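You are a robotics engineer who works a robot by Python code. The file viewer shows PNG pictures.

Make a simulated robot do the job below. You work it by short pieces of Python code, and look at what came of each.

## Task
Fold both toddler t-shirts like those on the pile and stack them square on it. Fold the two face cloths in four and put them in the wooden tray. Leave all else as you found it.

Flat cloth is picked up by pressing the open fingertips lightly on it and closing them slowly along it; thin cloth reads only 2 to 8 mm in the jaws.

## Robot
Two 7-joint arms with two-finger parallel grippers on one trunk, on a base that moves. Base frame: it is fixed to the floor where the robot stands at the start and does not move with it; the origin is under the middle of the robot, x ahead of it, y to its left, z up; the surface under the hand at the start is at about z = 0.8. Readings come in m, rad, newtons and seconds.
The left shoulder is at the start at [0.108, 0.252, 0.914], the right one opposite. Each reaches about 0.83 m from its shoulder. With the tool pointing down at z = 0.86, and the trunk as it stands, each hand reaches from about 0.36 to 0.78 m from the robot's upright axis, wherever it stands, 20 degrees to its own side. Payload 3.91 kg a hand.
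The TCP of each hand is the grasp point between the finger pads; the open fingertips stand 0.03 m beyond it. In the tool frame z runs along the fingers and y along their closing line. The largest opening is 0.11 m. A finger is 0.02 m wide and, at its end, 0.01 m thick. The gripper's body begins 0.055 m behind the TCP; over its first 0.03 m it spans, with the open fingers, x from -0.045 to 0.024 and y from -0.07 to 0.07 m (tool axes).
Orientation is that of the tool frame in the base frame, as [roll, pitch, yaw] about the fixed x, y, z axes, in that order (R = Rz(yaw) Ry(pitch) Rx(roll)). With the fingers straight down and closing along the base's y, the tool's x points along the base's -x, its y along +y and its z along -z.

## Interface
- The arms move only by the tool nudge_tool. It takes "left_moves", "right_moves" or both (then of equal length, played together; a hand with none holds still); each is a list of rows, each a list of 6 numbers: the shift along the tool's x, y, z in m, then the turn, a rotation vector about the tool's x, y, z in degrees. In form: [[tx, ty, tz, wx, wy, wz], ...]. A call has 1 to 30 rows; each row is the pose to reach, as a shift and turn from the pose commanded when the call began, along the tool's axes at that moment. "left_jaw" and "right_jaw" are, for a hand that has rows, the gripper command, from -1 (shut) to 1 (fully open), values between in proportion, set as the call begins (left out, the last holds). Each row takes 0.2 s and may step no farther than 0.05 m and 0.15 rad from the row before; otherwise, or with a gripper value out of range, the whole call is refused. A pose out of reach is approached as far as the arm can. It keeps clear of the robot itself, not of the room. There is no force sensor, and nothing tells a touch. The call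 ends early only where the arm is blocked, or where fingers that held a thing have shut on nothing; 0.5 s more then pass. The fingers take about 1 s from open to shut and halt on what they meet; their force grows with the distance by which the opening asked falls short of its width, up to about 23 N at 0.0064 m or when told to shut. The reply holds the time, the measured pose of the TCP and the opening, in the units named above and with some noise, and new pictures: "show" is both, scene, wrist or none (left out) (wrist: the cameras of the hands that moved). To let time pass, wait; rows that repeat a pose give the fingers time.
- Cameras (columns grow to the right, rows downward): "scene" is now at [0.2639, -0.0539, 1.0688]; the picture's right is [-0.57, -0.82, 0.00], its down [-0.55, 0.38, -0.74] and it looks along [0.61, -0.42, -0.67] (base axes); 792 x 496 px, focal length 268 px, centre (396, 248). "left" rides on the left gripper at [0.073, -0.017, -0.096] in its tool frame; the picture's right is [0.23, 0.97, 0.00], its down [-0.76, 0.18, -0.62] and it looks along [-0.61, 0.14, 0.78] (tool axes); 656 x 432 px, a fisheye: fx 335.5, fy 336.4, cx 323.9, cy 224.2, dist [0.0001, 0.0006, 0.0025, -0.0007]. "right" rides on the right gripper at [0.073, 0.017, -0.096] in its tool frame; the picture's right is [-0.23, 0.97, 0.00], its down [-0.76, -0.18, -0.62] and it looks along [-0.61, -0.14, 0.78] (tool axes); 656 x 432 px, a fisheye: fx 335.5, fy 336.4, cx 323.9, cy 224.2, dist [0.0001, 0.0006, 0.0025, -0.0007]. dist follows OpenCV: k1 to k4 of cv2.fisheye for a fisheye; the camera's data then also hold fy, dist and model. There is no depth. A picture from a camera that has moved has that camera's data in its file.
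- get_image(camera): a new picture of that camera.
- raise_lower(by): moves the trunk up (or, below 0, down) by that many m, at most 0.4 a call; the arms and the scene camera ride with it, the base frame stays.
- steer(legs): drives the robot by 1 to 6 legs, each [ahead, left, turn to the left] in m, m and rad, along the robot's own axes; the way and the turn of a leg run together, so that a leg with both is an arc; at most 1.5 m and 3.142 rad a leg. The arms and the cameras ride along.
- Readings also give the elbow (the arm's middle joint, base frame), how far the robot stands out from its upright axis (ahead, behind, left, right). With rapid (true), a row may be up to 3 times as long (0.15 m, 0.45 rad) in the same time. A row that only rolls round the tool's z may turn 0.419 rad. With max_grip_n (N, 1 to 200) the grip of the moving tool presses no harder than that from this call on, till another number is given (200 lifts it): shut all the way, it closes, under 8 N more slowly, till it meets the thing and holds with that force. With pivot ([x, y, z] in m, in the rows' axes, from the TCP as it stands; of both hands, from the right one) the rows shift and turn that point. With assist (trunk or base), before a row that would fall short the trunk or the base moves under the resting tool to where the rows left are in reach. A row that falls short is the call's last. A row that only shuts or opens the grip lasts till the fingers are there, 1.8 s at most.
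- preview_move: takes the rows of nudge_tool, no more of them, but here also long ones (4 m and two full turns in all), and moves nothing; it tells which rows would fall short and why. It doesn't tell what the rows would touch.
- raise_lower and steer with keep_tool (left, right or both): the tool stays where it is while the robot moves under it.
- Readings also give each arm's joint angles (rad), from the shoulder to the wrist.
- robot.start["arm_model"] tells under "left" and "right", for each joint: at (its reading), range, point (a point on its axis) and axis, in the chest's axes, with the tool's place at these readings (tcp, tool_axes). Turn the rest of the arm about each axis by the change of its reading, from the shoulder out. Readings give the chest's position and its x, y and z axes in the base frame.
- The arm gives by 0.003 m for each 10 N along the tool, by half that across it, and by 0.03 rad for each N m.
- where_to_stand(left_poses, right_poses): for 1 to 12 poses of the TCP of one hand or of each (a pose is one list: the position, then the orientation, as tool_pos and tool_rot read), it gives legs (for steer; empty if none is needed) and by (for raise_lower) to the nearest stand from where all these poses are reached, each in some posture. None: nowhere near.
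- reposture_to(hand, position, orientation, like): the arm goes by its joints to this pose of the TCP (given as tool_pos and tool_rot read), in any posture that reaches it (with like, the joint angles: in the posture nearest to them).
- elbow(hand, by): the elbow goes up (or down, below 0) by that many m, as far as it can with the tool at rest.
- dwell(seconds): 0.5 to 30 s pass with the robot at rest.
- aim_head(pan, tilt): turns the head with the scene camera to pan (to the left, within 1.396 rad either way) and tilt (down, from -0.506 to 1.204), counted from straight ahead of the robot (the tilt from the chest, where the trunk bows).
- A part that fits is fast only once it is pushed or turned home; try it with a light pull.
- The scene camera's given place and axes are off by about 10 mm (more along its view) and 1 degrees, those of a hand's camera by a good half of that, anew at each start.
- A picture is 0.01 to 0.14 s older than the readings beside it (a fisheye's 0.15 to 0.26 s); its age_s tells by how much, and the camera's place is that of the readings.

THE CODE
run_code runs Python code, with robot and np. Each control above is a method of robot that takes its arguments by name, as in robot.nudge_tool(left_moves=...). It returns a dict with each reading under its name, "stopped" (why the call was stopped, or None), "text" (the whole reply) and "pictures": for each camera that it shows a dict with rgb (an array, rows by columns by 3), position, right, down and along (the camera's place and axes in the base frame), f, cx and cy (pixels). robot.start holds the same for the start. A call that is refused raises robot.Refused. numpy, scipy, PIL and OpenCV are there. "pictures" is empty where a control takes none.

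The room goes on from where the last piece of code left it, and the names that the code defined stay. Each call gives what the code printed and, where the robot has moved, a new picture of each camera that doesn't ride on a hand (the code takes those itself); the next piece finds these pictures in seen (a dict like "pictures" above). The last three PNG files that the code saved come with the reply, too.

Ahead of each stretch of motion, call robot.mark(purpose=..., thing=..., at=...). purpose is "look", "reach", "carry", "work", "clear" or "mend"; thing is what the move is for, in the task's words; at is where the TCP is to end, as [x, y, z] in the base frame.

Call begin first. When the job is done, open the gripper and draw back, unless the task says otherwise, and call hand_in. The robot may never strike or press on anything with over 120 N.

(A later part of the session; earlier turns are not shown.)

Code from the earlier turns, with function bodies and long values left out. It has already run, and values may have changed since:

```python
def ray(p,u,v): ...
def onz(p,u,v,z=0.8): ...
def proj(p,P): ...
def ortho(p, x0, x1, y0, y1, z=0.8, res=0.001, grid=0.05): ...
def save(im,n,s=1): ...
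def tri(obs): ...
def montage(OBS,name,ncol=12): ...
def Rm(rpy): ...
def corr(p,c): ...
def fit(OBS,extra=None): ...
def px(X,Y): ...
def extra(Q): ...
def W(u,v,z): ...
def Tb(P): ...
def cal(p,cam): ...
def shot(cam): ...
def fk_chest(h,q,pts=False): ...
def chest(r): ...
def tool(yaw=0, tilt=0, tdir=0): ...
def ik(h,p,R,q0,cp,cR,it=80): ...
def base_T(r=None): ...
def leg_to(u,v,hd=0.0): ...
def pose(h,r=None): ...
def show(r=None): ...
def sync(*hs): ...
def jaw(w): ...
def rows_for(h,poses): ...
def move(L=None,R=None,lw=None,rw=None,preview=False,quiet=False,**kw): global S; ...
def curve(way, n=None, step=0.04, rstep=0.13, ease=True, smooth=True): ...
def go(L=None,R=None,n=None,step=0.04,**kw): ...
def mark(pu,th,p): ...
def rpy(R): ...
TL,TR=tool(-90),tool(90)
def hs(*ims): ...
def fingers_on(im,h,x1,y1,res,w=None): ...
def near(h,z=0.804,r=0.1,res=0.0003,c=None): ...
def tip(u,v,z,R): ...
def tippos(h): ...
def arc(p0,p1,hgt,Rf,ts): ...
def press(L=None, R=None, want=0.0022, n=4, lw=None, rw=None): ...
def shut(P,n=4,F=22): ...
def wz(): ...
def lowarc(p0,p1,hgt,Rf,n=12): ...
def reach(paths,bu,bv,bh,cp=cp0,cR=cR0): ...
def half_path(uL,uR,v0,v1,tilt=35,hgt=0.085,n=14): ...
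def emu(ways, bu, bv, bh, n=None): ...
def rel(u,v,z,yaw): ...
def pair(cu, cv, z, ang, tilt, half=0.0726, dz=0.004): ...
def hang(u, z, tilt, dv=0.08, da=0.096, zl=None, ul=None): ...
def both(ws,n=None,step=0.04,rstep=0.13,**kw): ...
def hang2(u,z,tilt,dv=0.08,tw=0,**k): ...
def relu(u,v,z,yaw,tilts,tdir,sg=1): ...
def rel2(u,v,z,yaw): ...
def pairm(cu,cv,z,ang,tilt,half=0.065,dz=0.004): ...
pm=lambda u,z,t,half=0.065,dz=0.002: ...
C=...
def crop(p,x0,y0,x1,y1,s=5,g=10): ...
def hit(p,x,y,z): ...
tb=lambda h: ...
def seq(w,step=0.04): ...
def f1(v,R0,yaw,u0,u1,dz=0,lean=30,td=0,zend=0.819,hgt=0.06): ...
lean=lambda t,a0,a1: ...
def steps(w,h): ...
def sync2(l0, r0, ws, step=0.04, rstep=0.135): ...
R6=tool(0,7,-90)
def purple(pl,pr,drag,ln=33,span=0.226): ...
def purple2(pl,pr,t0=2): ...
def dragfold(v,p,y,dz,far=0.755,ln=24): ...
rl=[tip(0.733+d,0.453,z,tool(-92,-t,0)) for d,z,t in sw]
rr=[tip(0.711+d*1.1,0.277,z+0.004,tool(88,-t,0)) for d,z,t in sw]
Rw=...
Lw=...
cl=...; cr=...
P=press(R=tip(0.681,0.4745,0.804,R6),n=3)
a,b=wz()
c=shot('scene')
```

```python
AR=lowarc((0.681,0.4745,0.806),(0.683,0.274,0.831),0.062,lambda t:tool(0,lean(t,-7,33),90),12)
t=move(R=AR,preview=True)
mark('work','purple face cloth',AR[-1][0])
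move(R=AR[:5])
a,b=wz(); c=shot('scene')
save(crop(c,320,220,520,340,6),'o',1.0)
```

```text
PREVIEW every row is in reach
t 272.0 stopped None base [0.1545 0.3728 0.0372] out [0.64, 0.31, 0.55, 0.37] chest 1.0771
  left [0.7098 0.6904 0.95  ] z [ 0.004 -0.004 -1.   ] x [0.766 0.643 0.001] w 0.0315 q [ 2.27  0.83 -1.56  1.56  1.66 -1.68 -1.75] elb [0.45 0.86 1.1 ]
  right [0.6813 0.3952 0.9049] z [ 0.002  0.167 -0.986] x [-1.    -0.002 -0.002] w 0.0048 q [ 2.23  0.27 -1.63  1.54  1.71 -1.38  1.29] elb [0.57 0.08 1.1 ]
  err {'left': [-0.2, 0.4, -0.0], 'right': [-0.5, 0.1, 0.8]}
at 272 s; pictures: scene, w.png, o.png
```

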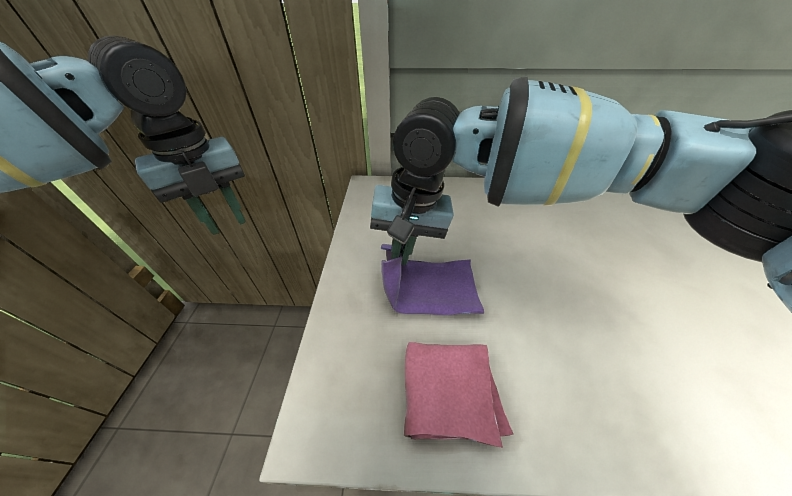

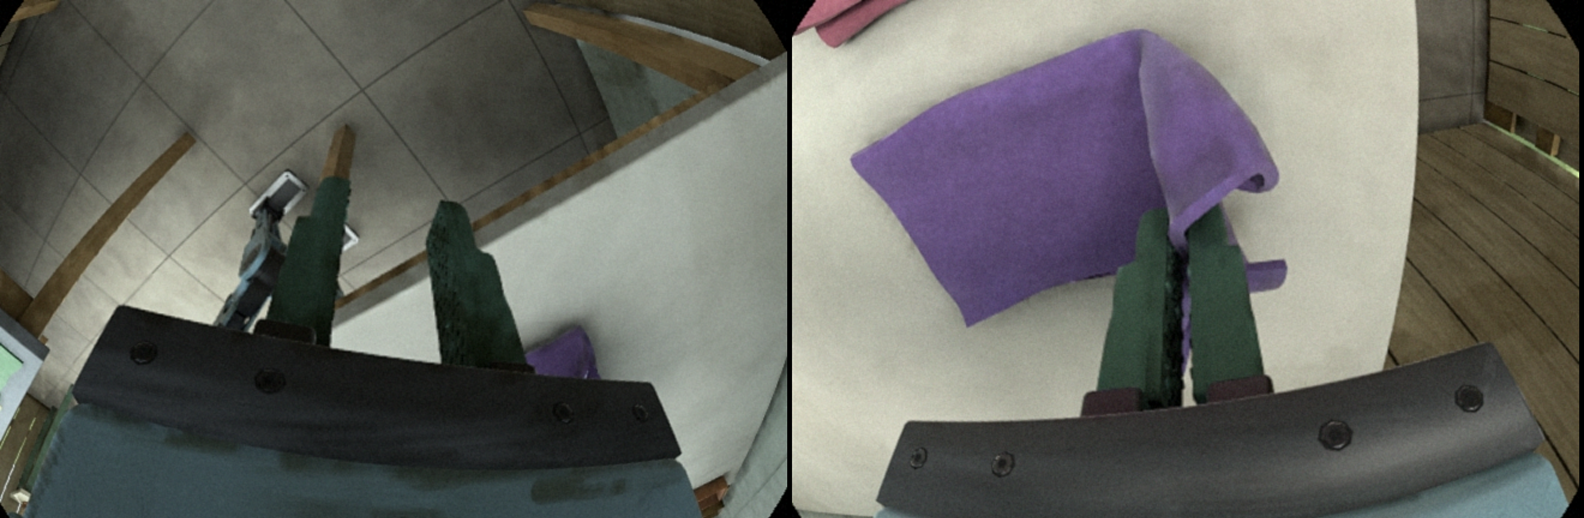

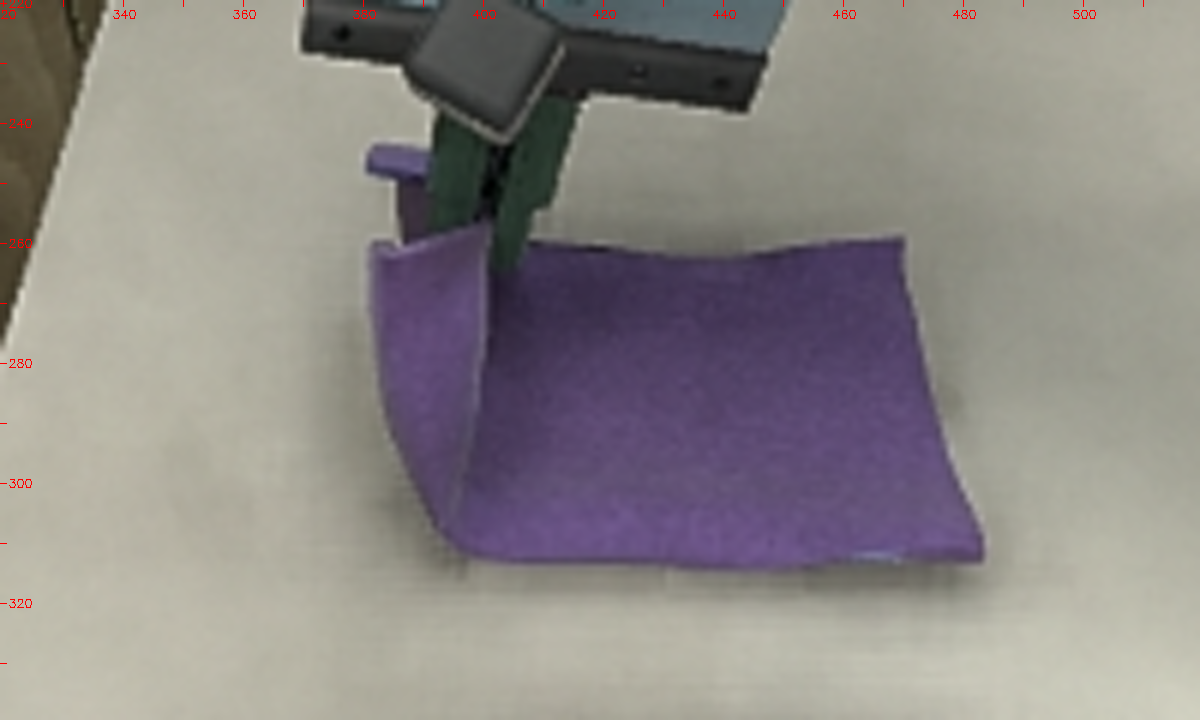

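```python
move(R=AR[5:])
a,b=wz(); c=shot('scene')
save(hs(crop(c,380,220,520,340,4),*[ortho(x,0.56,0.82,0.19,0.45,z=0.812,res=0.0005,grid=0.02) for x in (b,c)]),'o',1.0)
```

```text
t 274.0 stopped None base [0.1546 0.3728 0.0372] out [0.64, 0.31, 0.55, 0.54] chest 1.0757
  left [0.7098 0.6903 0.95  ] z [ 0.003 -0.002 -1.   ] x [0.766 0.643 0.001] w 0.0315 q [ 2.27  0.83 -1.56  1.56  1.66 -1.69 -1.75] elb [0.45 0.86 1.1 ]
  right [0.6828 0.2574 0.8558] z [-0.004  0.543 -0.839] x [-1.    -0.004  0.002] w 0.0048 q [ 1.97  0.82 -1.5   1.8   1.79 -1.07  0.92] elb [ 0.5  -0.09  1.03]
  err {'left': [-0.2, 0.3, -0.0], 'right': [-0.2, -0.3, -0.4]}
at 274 s; pictures: scene, w.png, o.png
```

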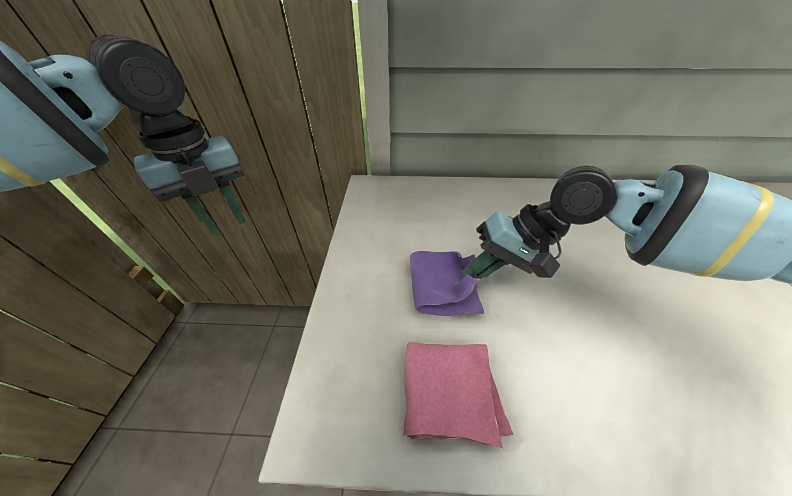

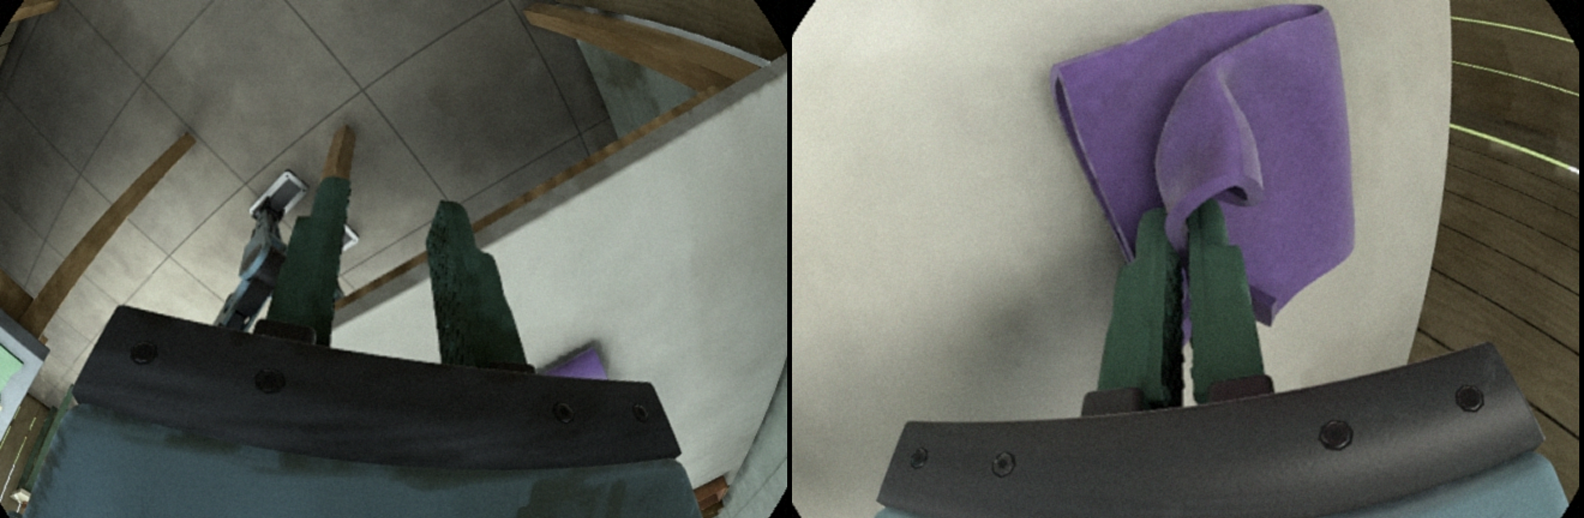

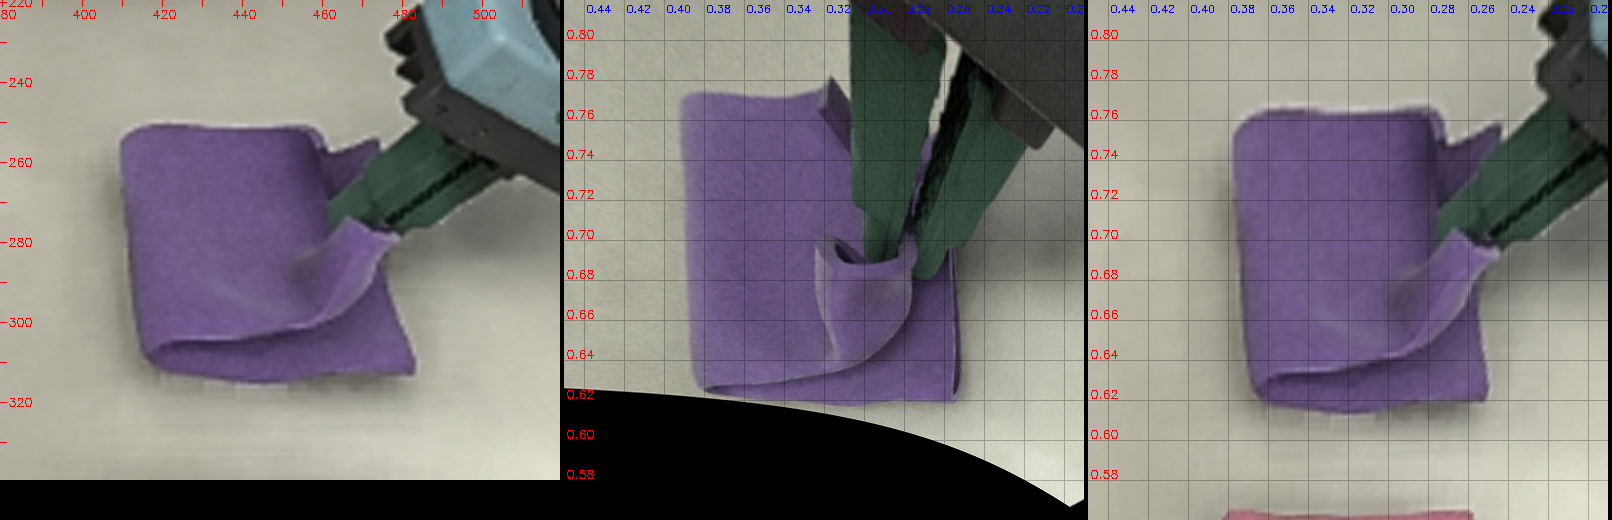

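```python
rr=[tip(0.683,v-0.022,z,tool(0,t,90)) for v,z,t in((0.296,0.831,31),(0.295,0.830,26),(0.292,0.828,20),(0.285,0.826,14),(0.274,0.825,9),(0.261,0.825,6),(0.247,0.827,4),(0.237,0.836,2))]+[tip(0.675,0.212,0.858,tool(0)),tip(0.66,0.218,0.88,tool(0))]
print(steps(rr,'right'))
mark('clear','purple face cloth',rr[-1][0])
move(R=rr,rw=0.036)
a,b=wz(); c=shot('scene')
save(hs(crop(c,380,220,520,340,4),*[ortho(x,0.40,0.82,0.19,0.45,z=0.812,res=0.0006,grid=0.02) for x in (b,c)]),'o',1.0)
```

```text
(np.float64(0.027294688127912387), 0.10471975511965984)
t 276.4 stopped None base [0.1545 0.3728 0.0372] out [0.64, 0.31, 0.55, 0.51] chest 1.0773
  left [0.7098 0.6903 0.9499] z [ 0.003 -0.002 -1.   ] x [0.767 0.641 0.001] w 0.0315 q [ 2.27  0.83 -1.56  1.56  1.66 -1.68 -1.75] elb [0.45 0.86 1.1 ]
  right [0.66   0.2171 0.9095] z [-0.002  0.    -1.   ] x [-1.     0.     0.002] w 0.0359 q [ 2.27  0.7  -1.66  1.86  1.68 -1.55  1.2 ] elb [ 0.52 -0.06  1.1 ]
  err {'left': [-0.2, 0.3, -0.1], 'right': [-0.0, -0.9, -0.5]}
at 276 s; pictures: scene, w.png, o.png
```

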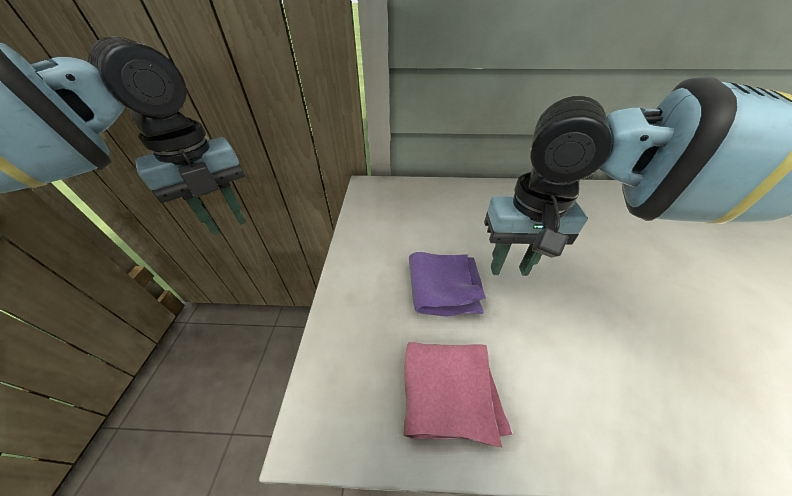

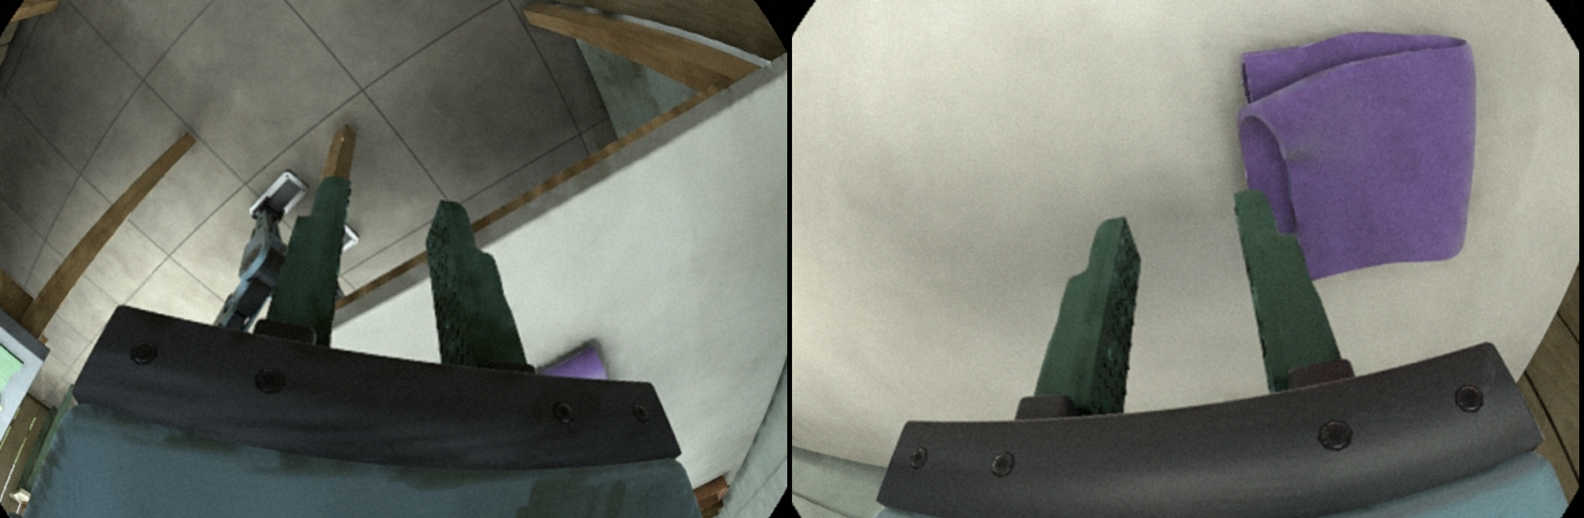

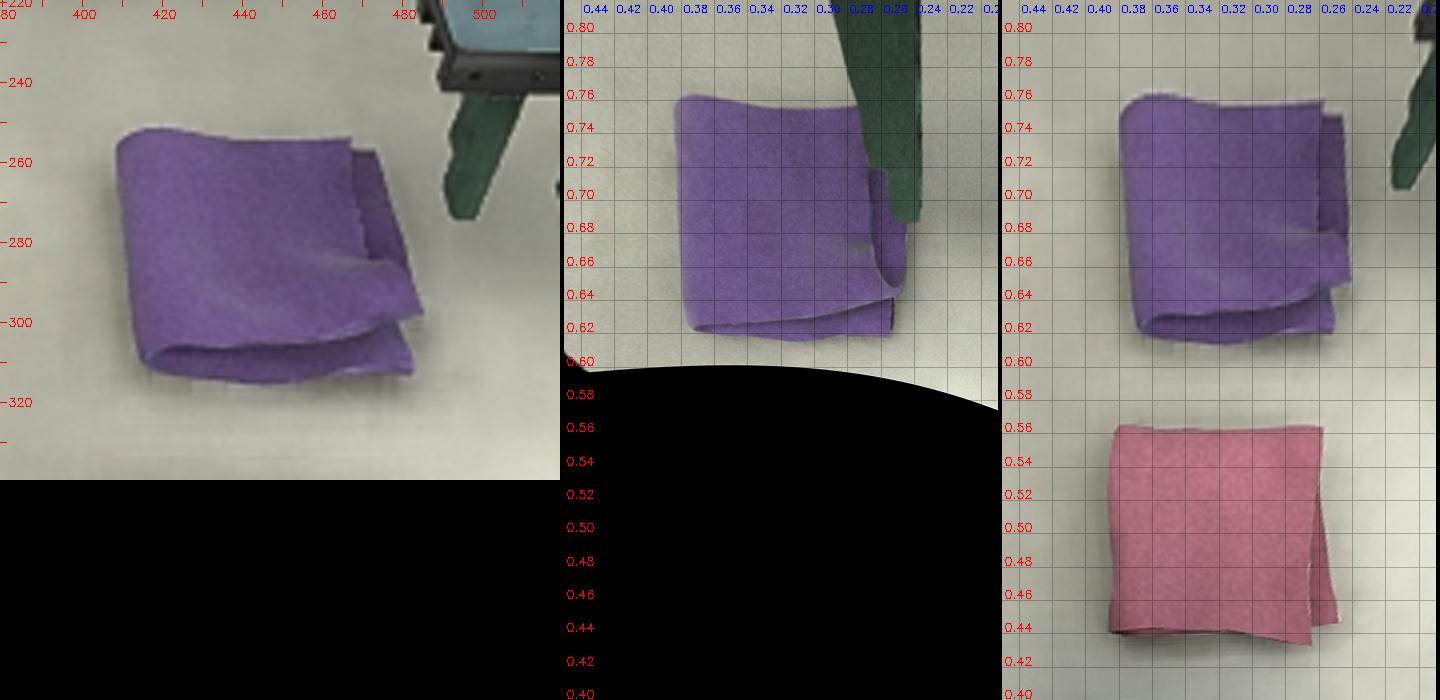

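```python
GL=tool(-177,10,-87); GR=tool(0,10,-90)
ws=[(tip(0.70,0.52,0.90,tool(-162,4,-90)),tip(0.545,0.28,0.885,tool(0,4,-90))),(tip(0.683,0.358,0.85,GL),tip(0.498,0.368,0.854,GR))]
t=both(ws,preview=True)
if 'every row' in t:
    mark('reach','face cloths',(0.683,0.362,0.835))
    both(ws,lw=0.044,rw=0.044)
    a,b=wz()
    save(hs(near('left',c=a,z=0.812),near('right',c=b,z=0.812)),'o',1.0)
```

```text
PREVIEW every row is in reach
t 279.1 stopped None base [0.1545 0.3728 0.0372] out [0.63, 0.31, 0.35, 0.34] chest 1.0767
  left [0.6822 0.3627 0.8798] z [ 0.009 -0.173 -0.985] x [0.999 0.05  0.   ] w 0.0437 q [ 2.11  0.2  -1.54  1.48  1.6  -1.42 -1.86] elb [0.55 0.68 1.06]
  right [0.4982 0.3731 0.883 ] z [-0.    -0.172 -0.985] x [-1.  0.  0.] w 0.0439 q [ 2.29  0.17 -1.7   2.06  1.73 -1.57  1.91] elb [0.57 0.11 1.12]
  err {'left': [-0.5, -0.5, 0.3], 'right': [0.2, -0.1, -0.5]}
at 279 s; pictures: scene, w.png, o.png
```

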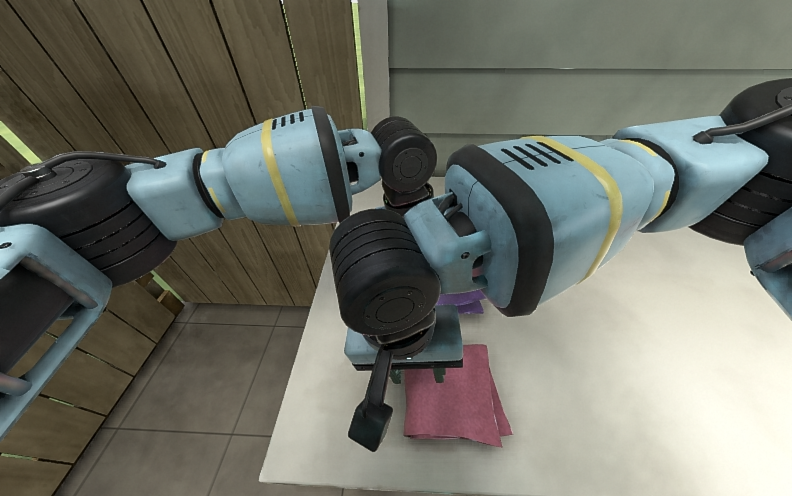

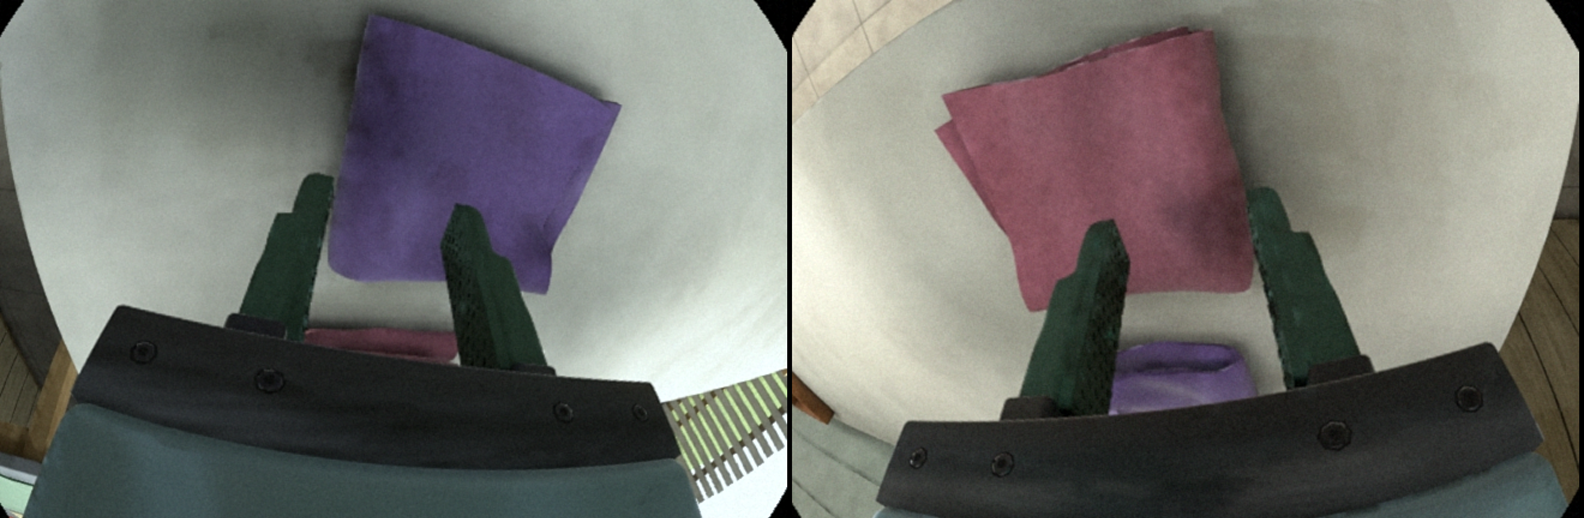

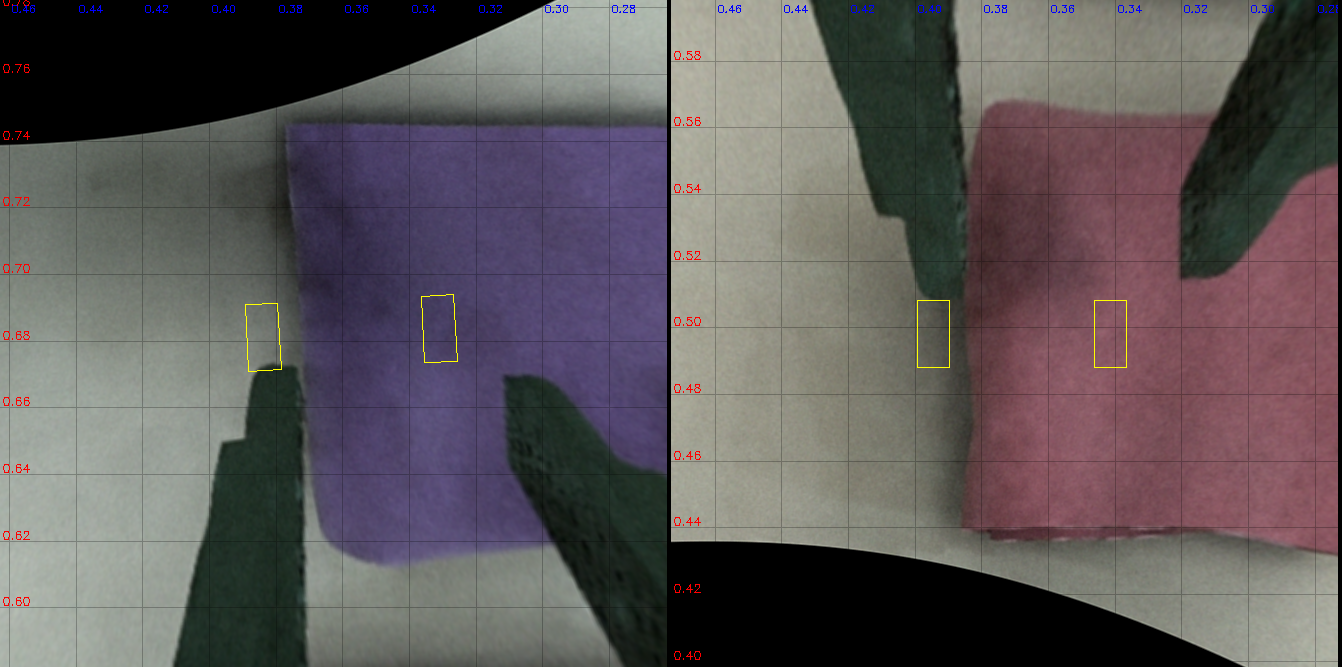

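```python
P=press(L=tip(0.683,0.3575,0.804,GL),R=tip(0.498,0.368,0.808,GR),n=3)
shut(P)
a,b=wz()
save(hs(near('left',c=a,z=0.812),near('right',c=b,z=0.812)),'o',1.0)
```

```text
err {'left': [-0.6, 0.3, 2.2], 'right': [-0.5, 0.1, 1.6]}
contact z {'left': np.float64(0.8357), 'right': np.float64(0.8391)}
t 281.3 stopped None base [0.1546 0.3728 0.0372] out [0.63, 0.31, 0.35, 0.34] chest 1.0762
  left [0.6818 0.3624 0.8378] z [ 0.016 -0.176 -0.984] x [0.999 0.052 0.007] w 0.0103 q [ 2.06  0.2  -1.6   1.47  1.55 -1.35 -1.86] elb [0.55 0.67 1.04]
  right [0.4967 0.3744 0.8415] z [ 0.005 -0.179 -0.984] x [-1.    -0.002 -0.005] w 0.0129 q [ 2.22  0.15 -1.77  2.05  1.63 -1.54  1.92] elb [0.57 0.12 1.09]
  err {'left': [-0.9, -0.3, 4.3], 'right': [-1.3, 1.2, 4.6]}
at 281 s; pictures: scene, w.png, o.png
```

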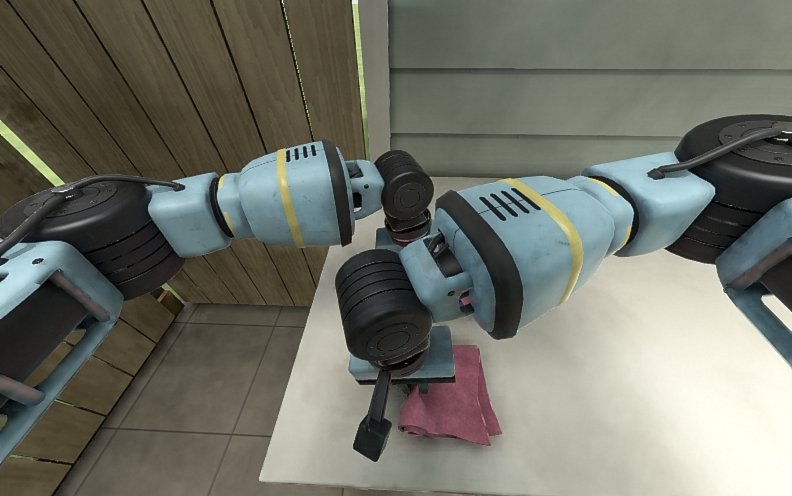

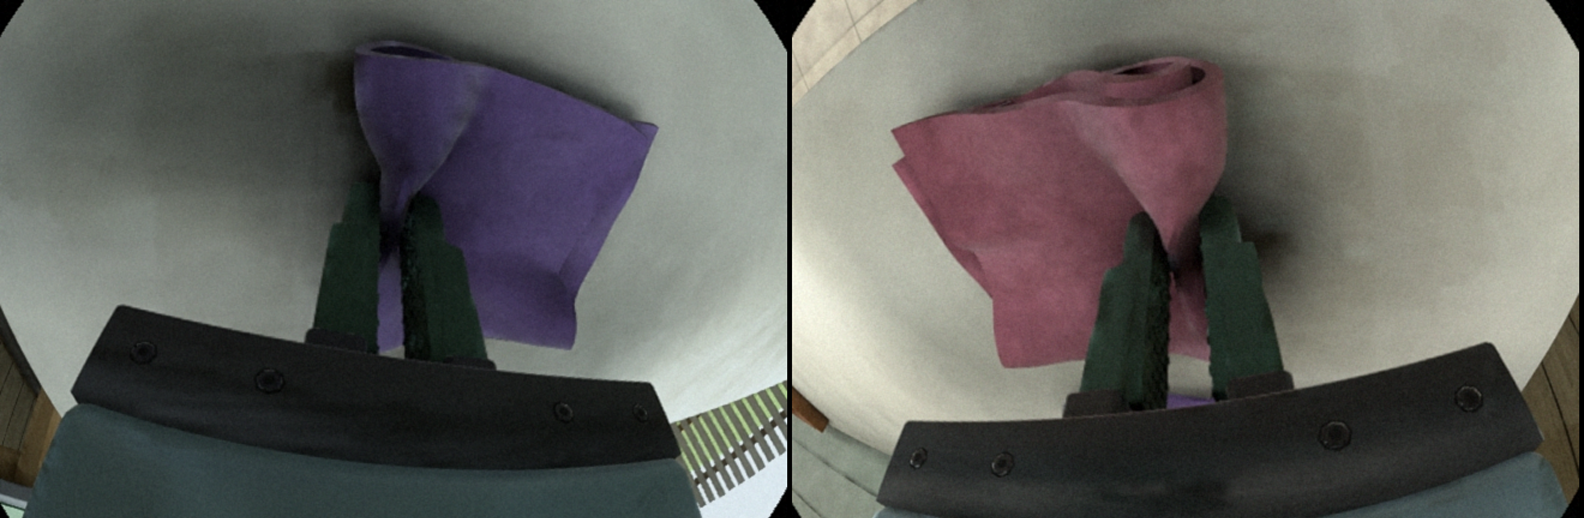

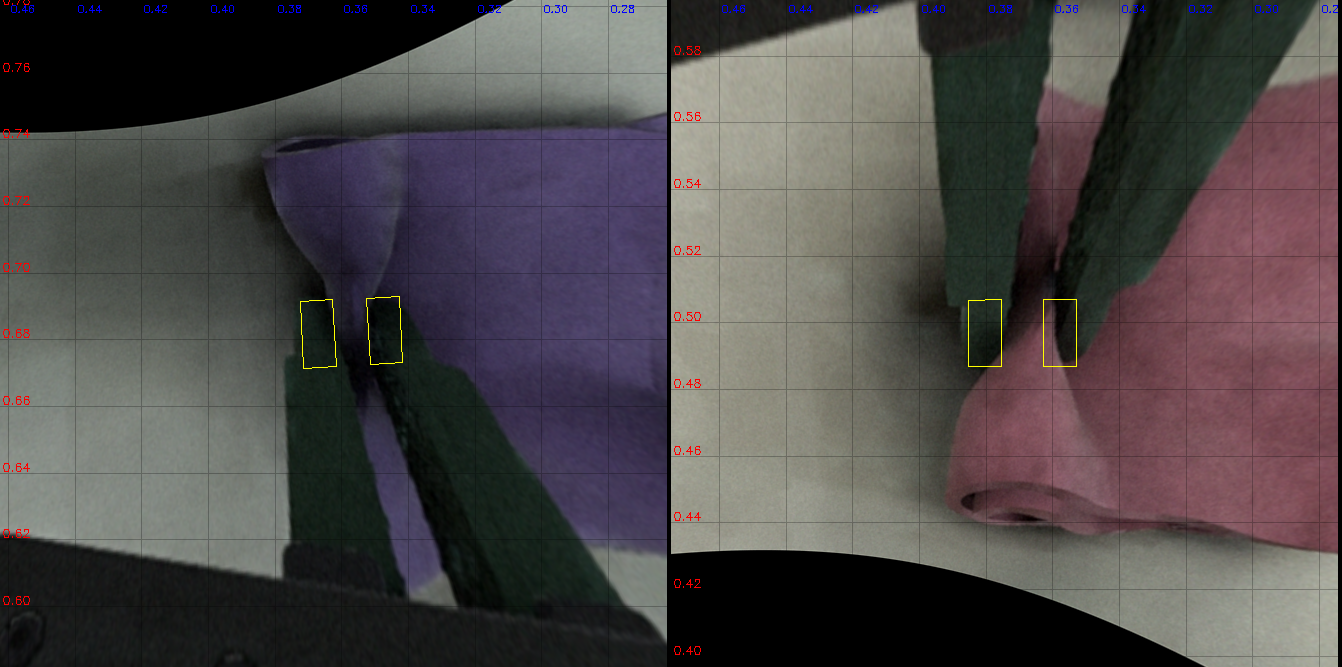

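```python
print('right leg foot',np.round(onz(C,440,452,0),3),np.round(onz(C,432,447,0),3),'2nd table foot',np.round(onz(C,490,474,0),3),np.round(onz(C,487,463,0),3))
print('left leg foot',np.round(onz(C,3,438,0),3))
def lay(v,y,dz,ue=0.872,ln=30):
    return [tip(0.80,v,1.03,tool(y,20,0)),tip(ue+0.085,v,0.95+dz,tool(y,ln,0)),tip(ue+0.085,v,0.915+dz,tool(y,ln,0)),tip(ue+0.05,v,0.885+dz,tool(y,ln,0)),tip(ue,v,0.83+dz,tool(y,ln-5,0)),tip(ue-0.01,v,0.85+dz,tool(y,ln-15,0)),tip(ue-0.03,v,0.93+dz,tool(y,ln-15,0))]
lift=[(tip(0.68,0.345,0.87,tool(-177,10,-87)),tip(0.50,0.35,0.874,tool(0,10,-90))),(tip(0.68,0.39,0.96,tool(-160,10,-70)),tip(0.53,0.31,0.96,tool(17,10,-73))),(tip(0.69,0.445,1.02,tool(-125,13,-35)),tip(0.62,0.28,1.02,tool(55,13,-35))),(tip(0.72,0.47,1.04,tool(-88,18,2)),tip(0.725,0.315,1.04,tool(92,18,2)))]
both(lift,preview=True)
for st in ((0.12,-0.965,0),(0.14,-0.965,0),(0.16,-0.93,-3),(0.20,-0.87,-8)):
    print(st,emu({'left':[lift[1][0],lift[3][0]][:0]+lay(-0.889,-90,0),'right':lay(-1.04,90,0.004)},*st)[:500])
```

```text
right leg foot [ 0.414 -1.122  0.   ] [ 0.428 -1.094  0.   ] 2nd table foot [ 0.355 -1.291  0.   ] [ 0.385 -1.287  0.   ]
left leg foot [0.432 0.526 0.   ]
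PREVIEW every row is in reach
(0.12, -0.965, 0) left hand would fall short: row 2, 3 (row 2: the arm is stretched; short by 0.059 m and 0.07 rad; another posture of the arm reaches the last pose; with assist the robot looks for a place from which the rows are in reach)
right hand would fall short: row 2, 3 (row 2: the arm is stretched; short by 0.058 m and 0.07 rad; another posture of the arm reaches the last pose; with assist the robot looks for a place from which the rows are in reach)
(0.14, -0.965, 0) left hand would fall short: row 2, 3 (row 2: the arm is stretched; short by 0.026 m and 0.017 rad; another posture of the arm reaches the last pose; with assist the robot looks for a place from which the rows are in reach)
right hand would fall short: row 2, 3 (row 2: the arm is stretched; short by 0.027 m and 0.035 rad; another posture of the arm reaches the last pose; with assist the robot looks for a place from which the rows are in reach)
(0.16, -0.93, -3) right hand would fall short: row 2 (row 2: the arm is stretched; short by 0.003 m and 0.0 rad; another posture of the arm reaches the last pose; with assist the robot looks for a place from which the rows are in reach)
(0.2, -0.87, -8) every row is in reach
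at 281 s; pictures: scene
```

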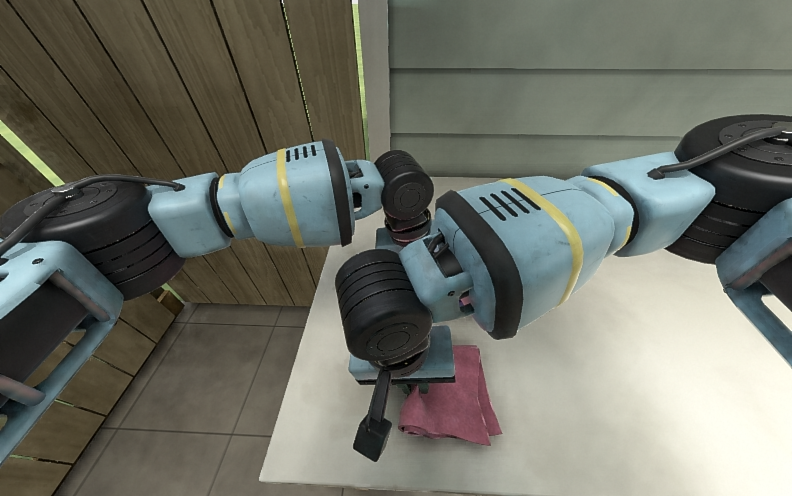

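```python
mark('carry','face cloths',(0.87,-0.889,0.86))
both(lift,step=0.032)
a,b=wz(); c=shot('scene')
save(crop(c,280,120,520,340,4),'o',1.0)
```

```text
t 285.6 stopped None base [0.1545 0.3728 0.0372] out [0.6, 0.31, 0.42, 0.42] chest 1.0775
  left [0.7111 0.4694 1.0689] z [ 0.307  0.011 -0.952] x [-0.036  0.999 -0.   ] w 0.0087 q [ 2.5   0.39 -1.52  1.57  1.62 -1.64 -0.39] elb [0.51 0.74 1.18]
  right [0.7158 0.3145 1.0684] z [ 0.31   0.008 -0.951] x [ 0.033 -0.999  0.002] w 0.0087 q [ 2.49  0.39 -1.51  1.58  1.61 -1.65 -0.37] elb [0.54 0.03 1.18]
  err {'left': [0.4, -0.3, 0.4], 'right': [0.1, -0.1, -0.1]}
at 287 s; pictures: scene, w.png, o.png
```

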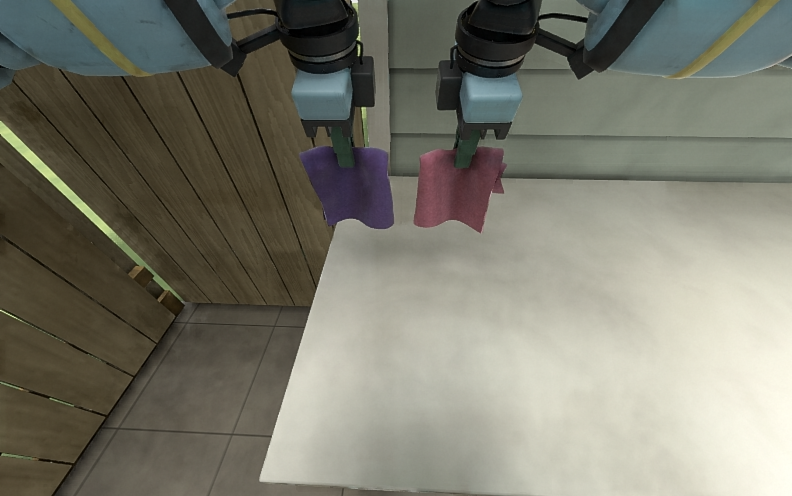

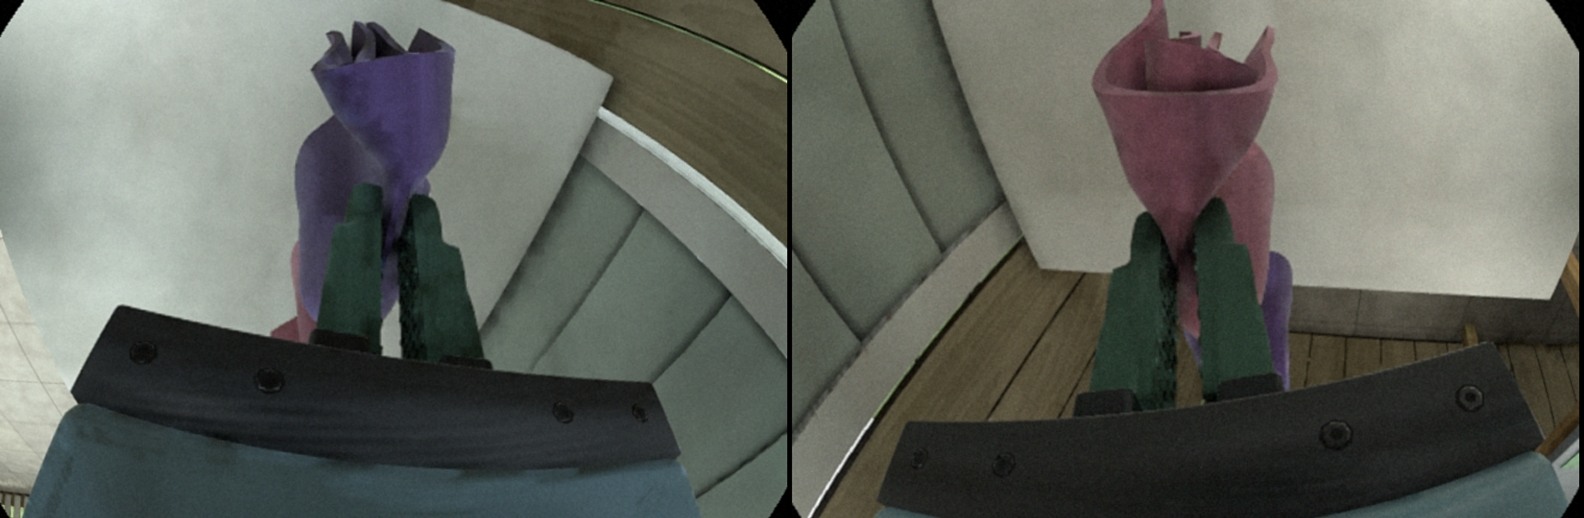

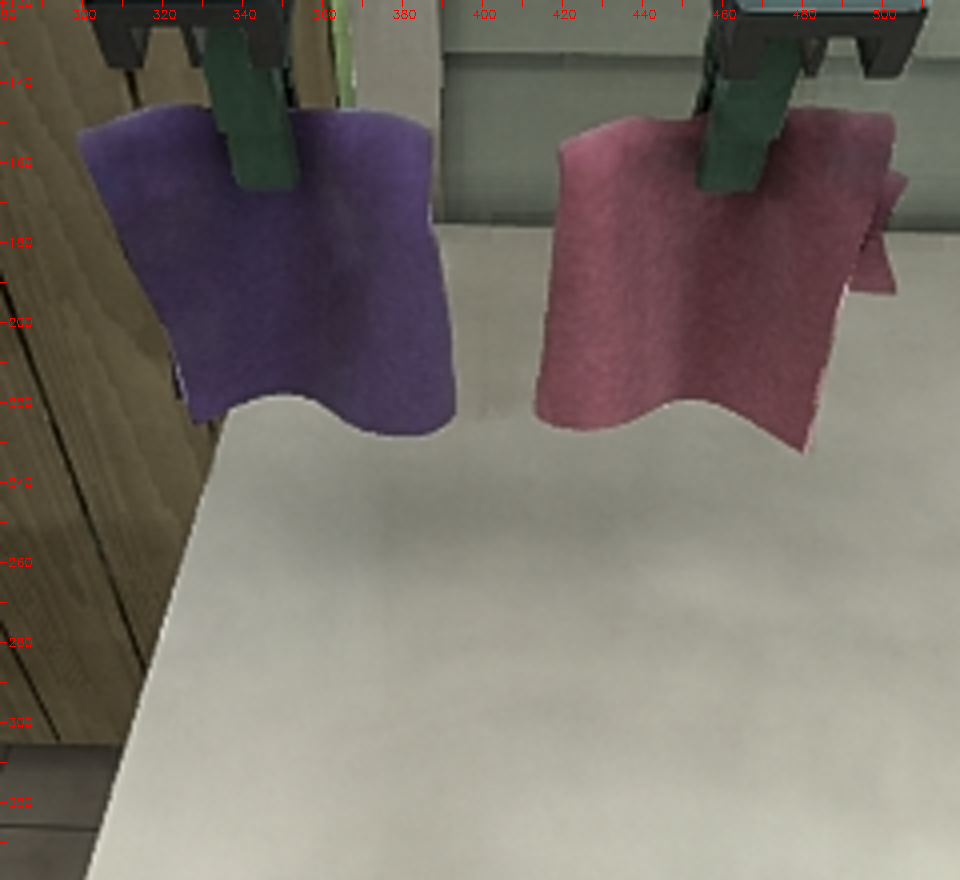

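```python
mark('carry','face cloths',(0.87,-0.889,0.86))
S=robot.steer(legs=[leg_to(0.20,-0.835,np.radians(-10))]); sync(); show()
a,b=wz(); c=shot('scene')
save(hs(*[ortho(x,0.70,1.08,-1.17,-0.75,z=0.846,res=0.0007,grid=0.05) for x in (c,a,b)]),'o',1.0)
```

```text
t 297.9 stopped None base [ 0.2081 -0.8666 -0.1598] out [0.6, 0.31, 0.42, 0.42] chest 1.0774
  left [ 0.7715 -0.876   1.0683] z [ 0.302 -0.053 -0.952] x [ 0.166  0.986 -0.002] w 0.0087 q [ 2.5   0.39 -1.52  1.58  1.62 -1.64 -0.38] elb [ 0.63 -0.58  1.18]
  right [ 0.7457 -1.0291  1.068 ] z [ 0.305 -0.053 -0.951] x [-0.165 -0.986  0.002] w 0.0087 q [ 2.49  0.39 -1.51  1.59  1.61 -1.65 -0.37] elb [ 0.52 -1.27  1.18]
at 299 s; pictures: scene, w.png, o.png
```

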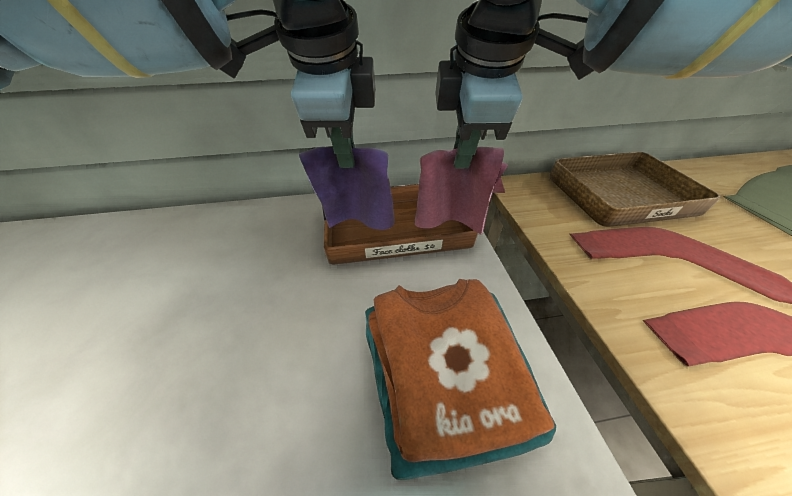

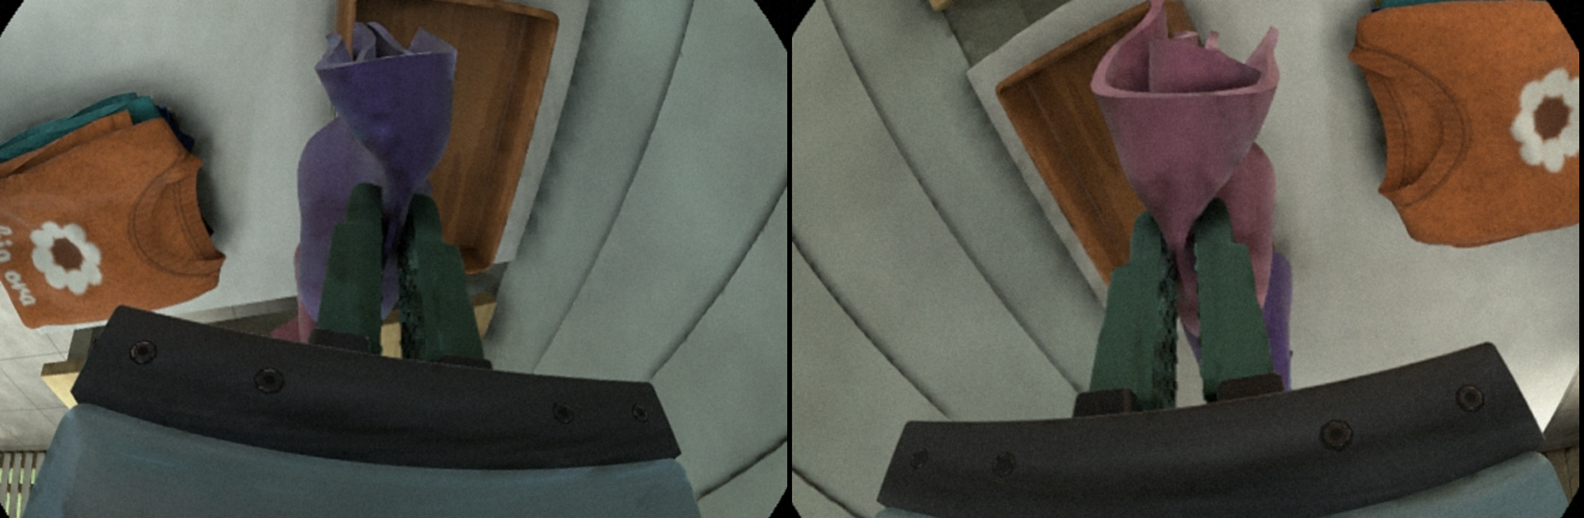

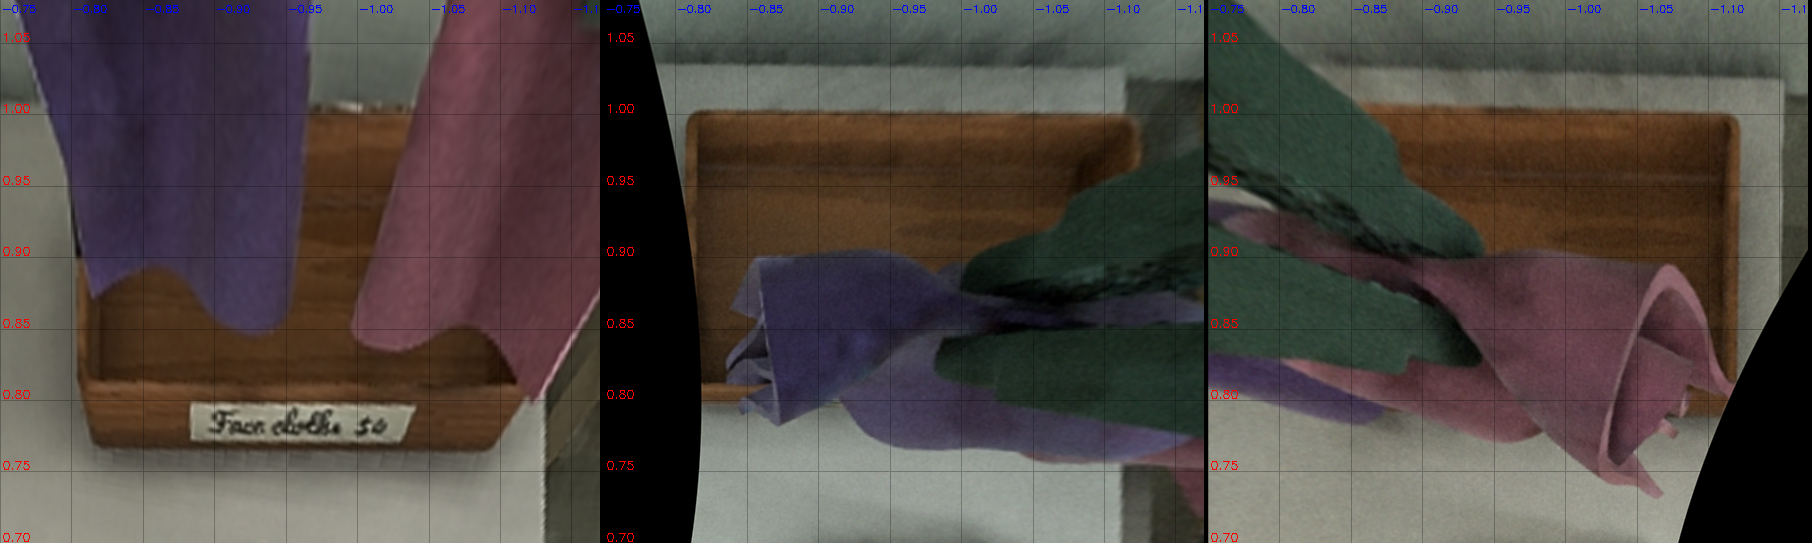

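```python
vl,vr=-0.891,-1.038
tp=lambda u,z,t,y=0:(tip(u,vl,z,tool(-90+y,t,y)),tip(u,vr,z+0.004,tool(90+y,t,y)))
ws=[(tip(0.865,-0.888,1.012,tool(-94,28,-4)),tip(0.855,-1.037,1.014,tool(86,28,-4))),tp(0.925,0.965,36),tp(0.94,0.928,39)]
t=both(ws+[tp(0.93,0.905,39),tp(0.90,0.87,36),tp(0.865,0.828,28)],preview=True)
if 'every row' in t:
    mark('carry','face cloths',tp(0.865,0.828,28)[0][0])
    both(ws,step=0.03)
    a,b=wz(); c=shot('scene')
    save(crop(c,300,140,520,290,6),'o',1.0)
```

```text
PREVIEW every row is in reach
t 301.6 stopped None base [ 0.2082 -0.8665 -0.1598] out [0.77, 0.31, 0.38, 0.37] chest 1.076
  left [ 0.921  -0.8904  0.9509] z [ 0.629  0.001 -0.777] x [0.002 1.    0.002] w 0.0085 q [ 2.3   0.26 -1.75  1.29  1.12 -1.26 -0.28] elb [ 0.65 -0.62  1.12]
  right [ 0.9212 -1.037   0.9555] z [ 0.628  0.003 -0.778] x [ 0.002 -1.    -0.002] w 0.0085 q [ 2.24  0.25 -1.65  1.17  1.19 -1.09 -0.69] elb [ 0.56 -1.23  1.1 ]
  err {'left': [-0.1, 0.6, -0.4], 'right': [0.1, 1.0, 0.2]}
at 302 s; pictures: scene, w.png, o.png
```

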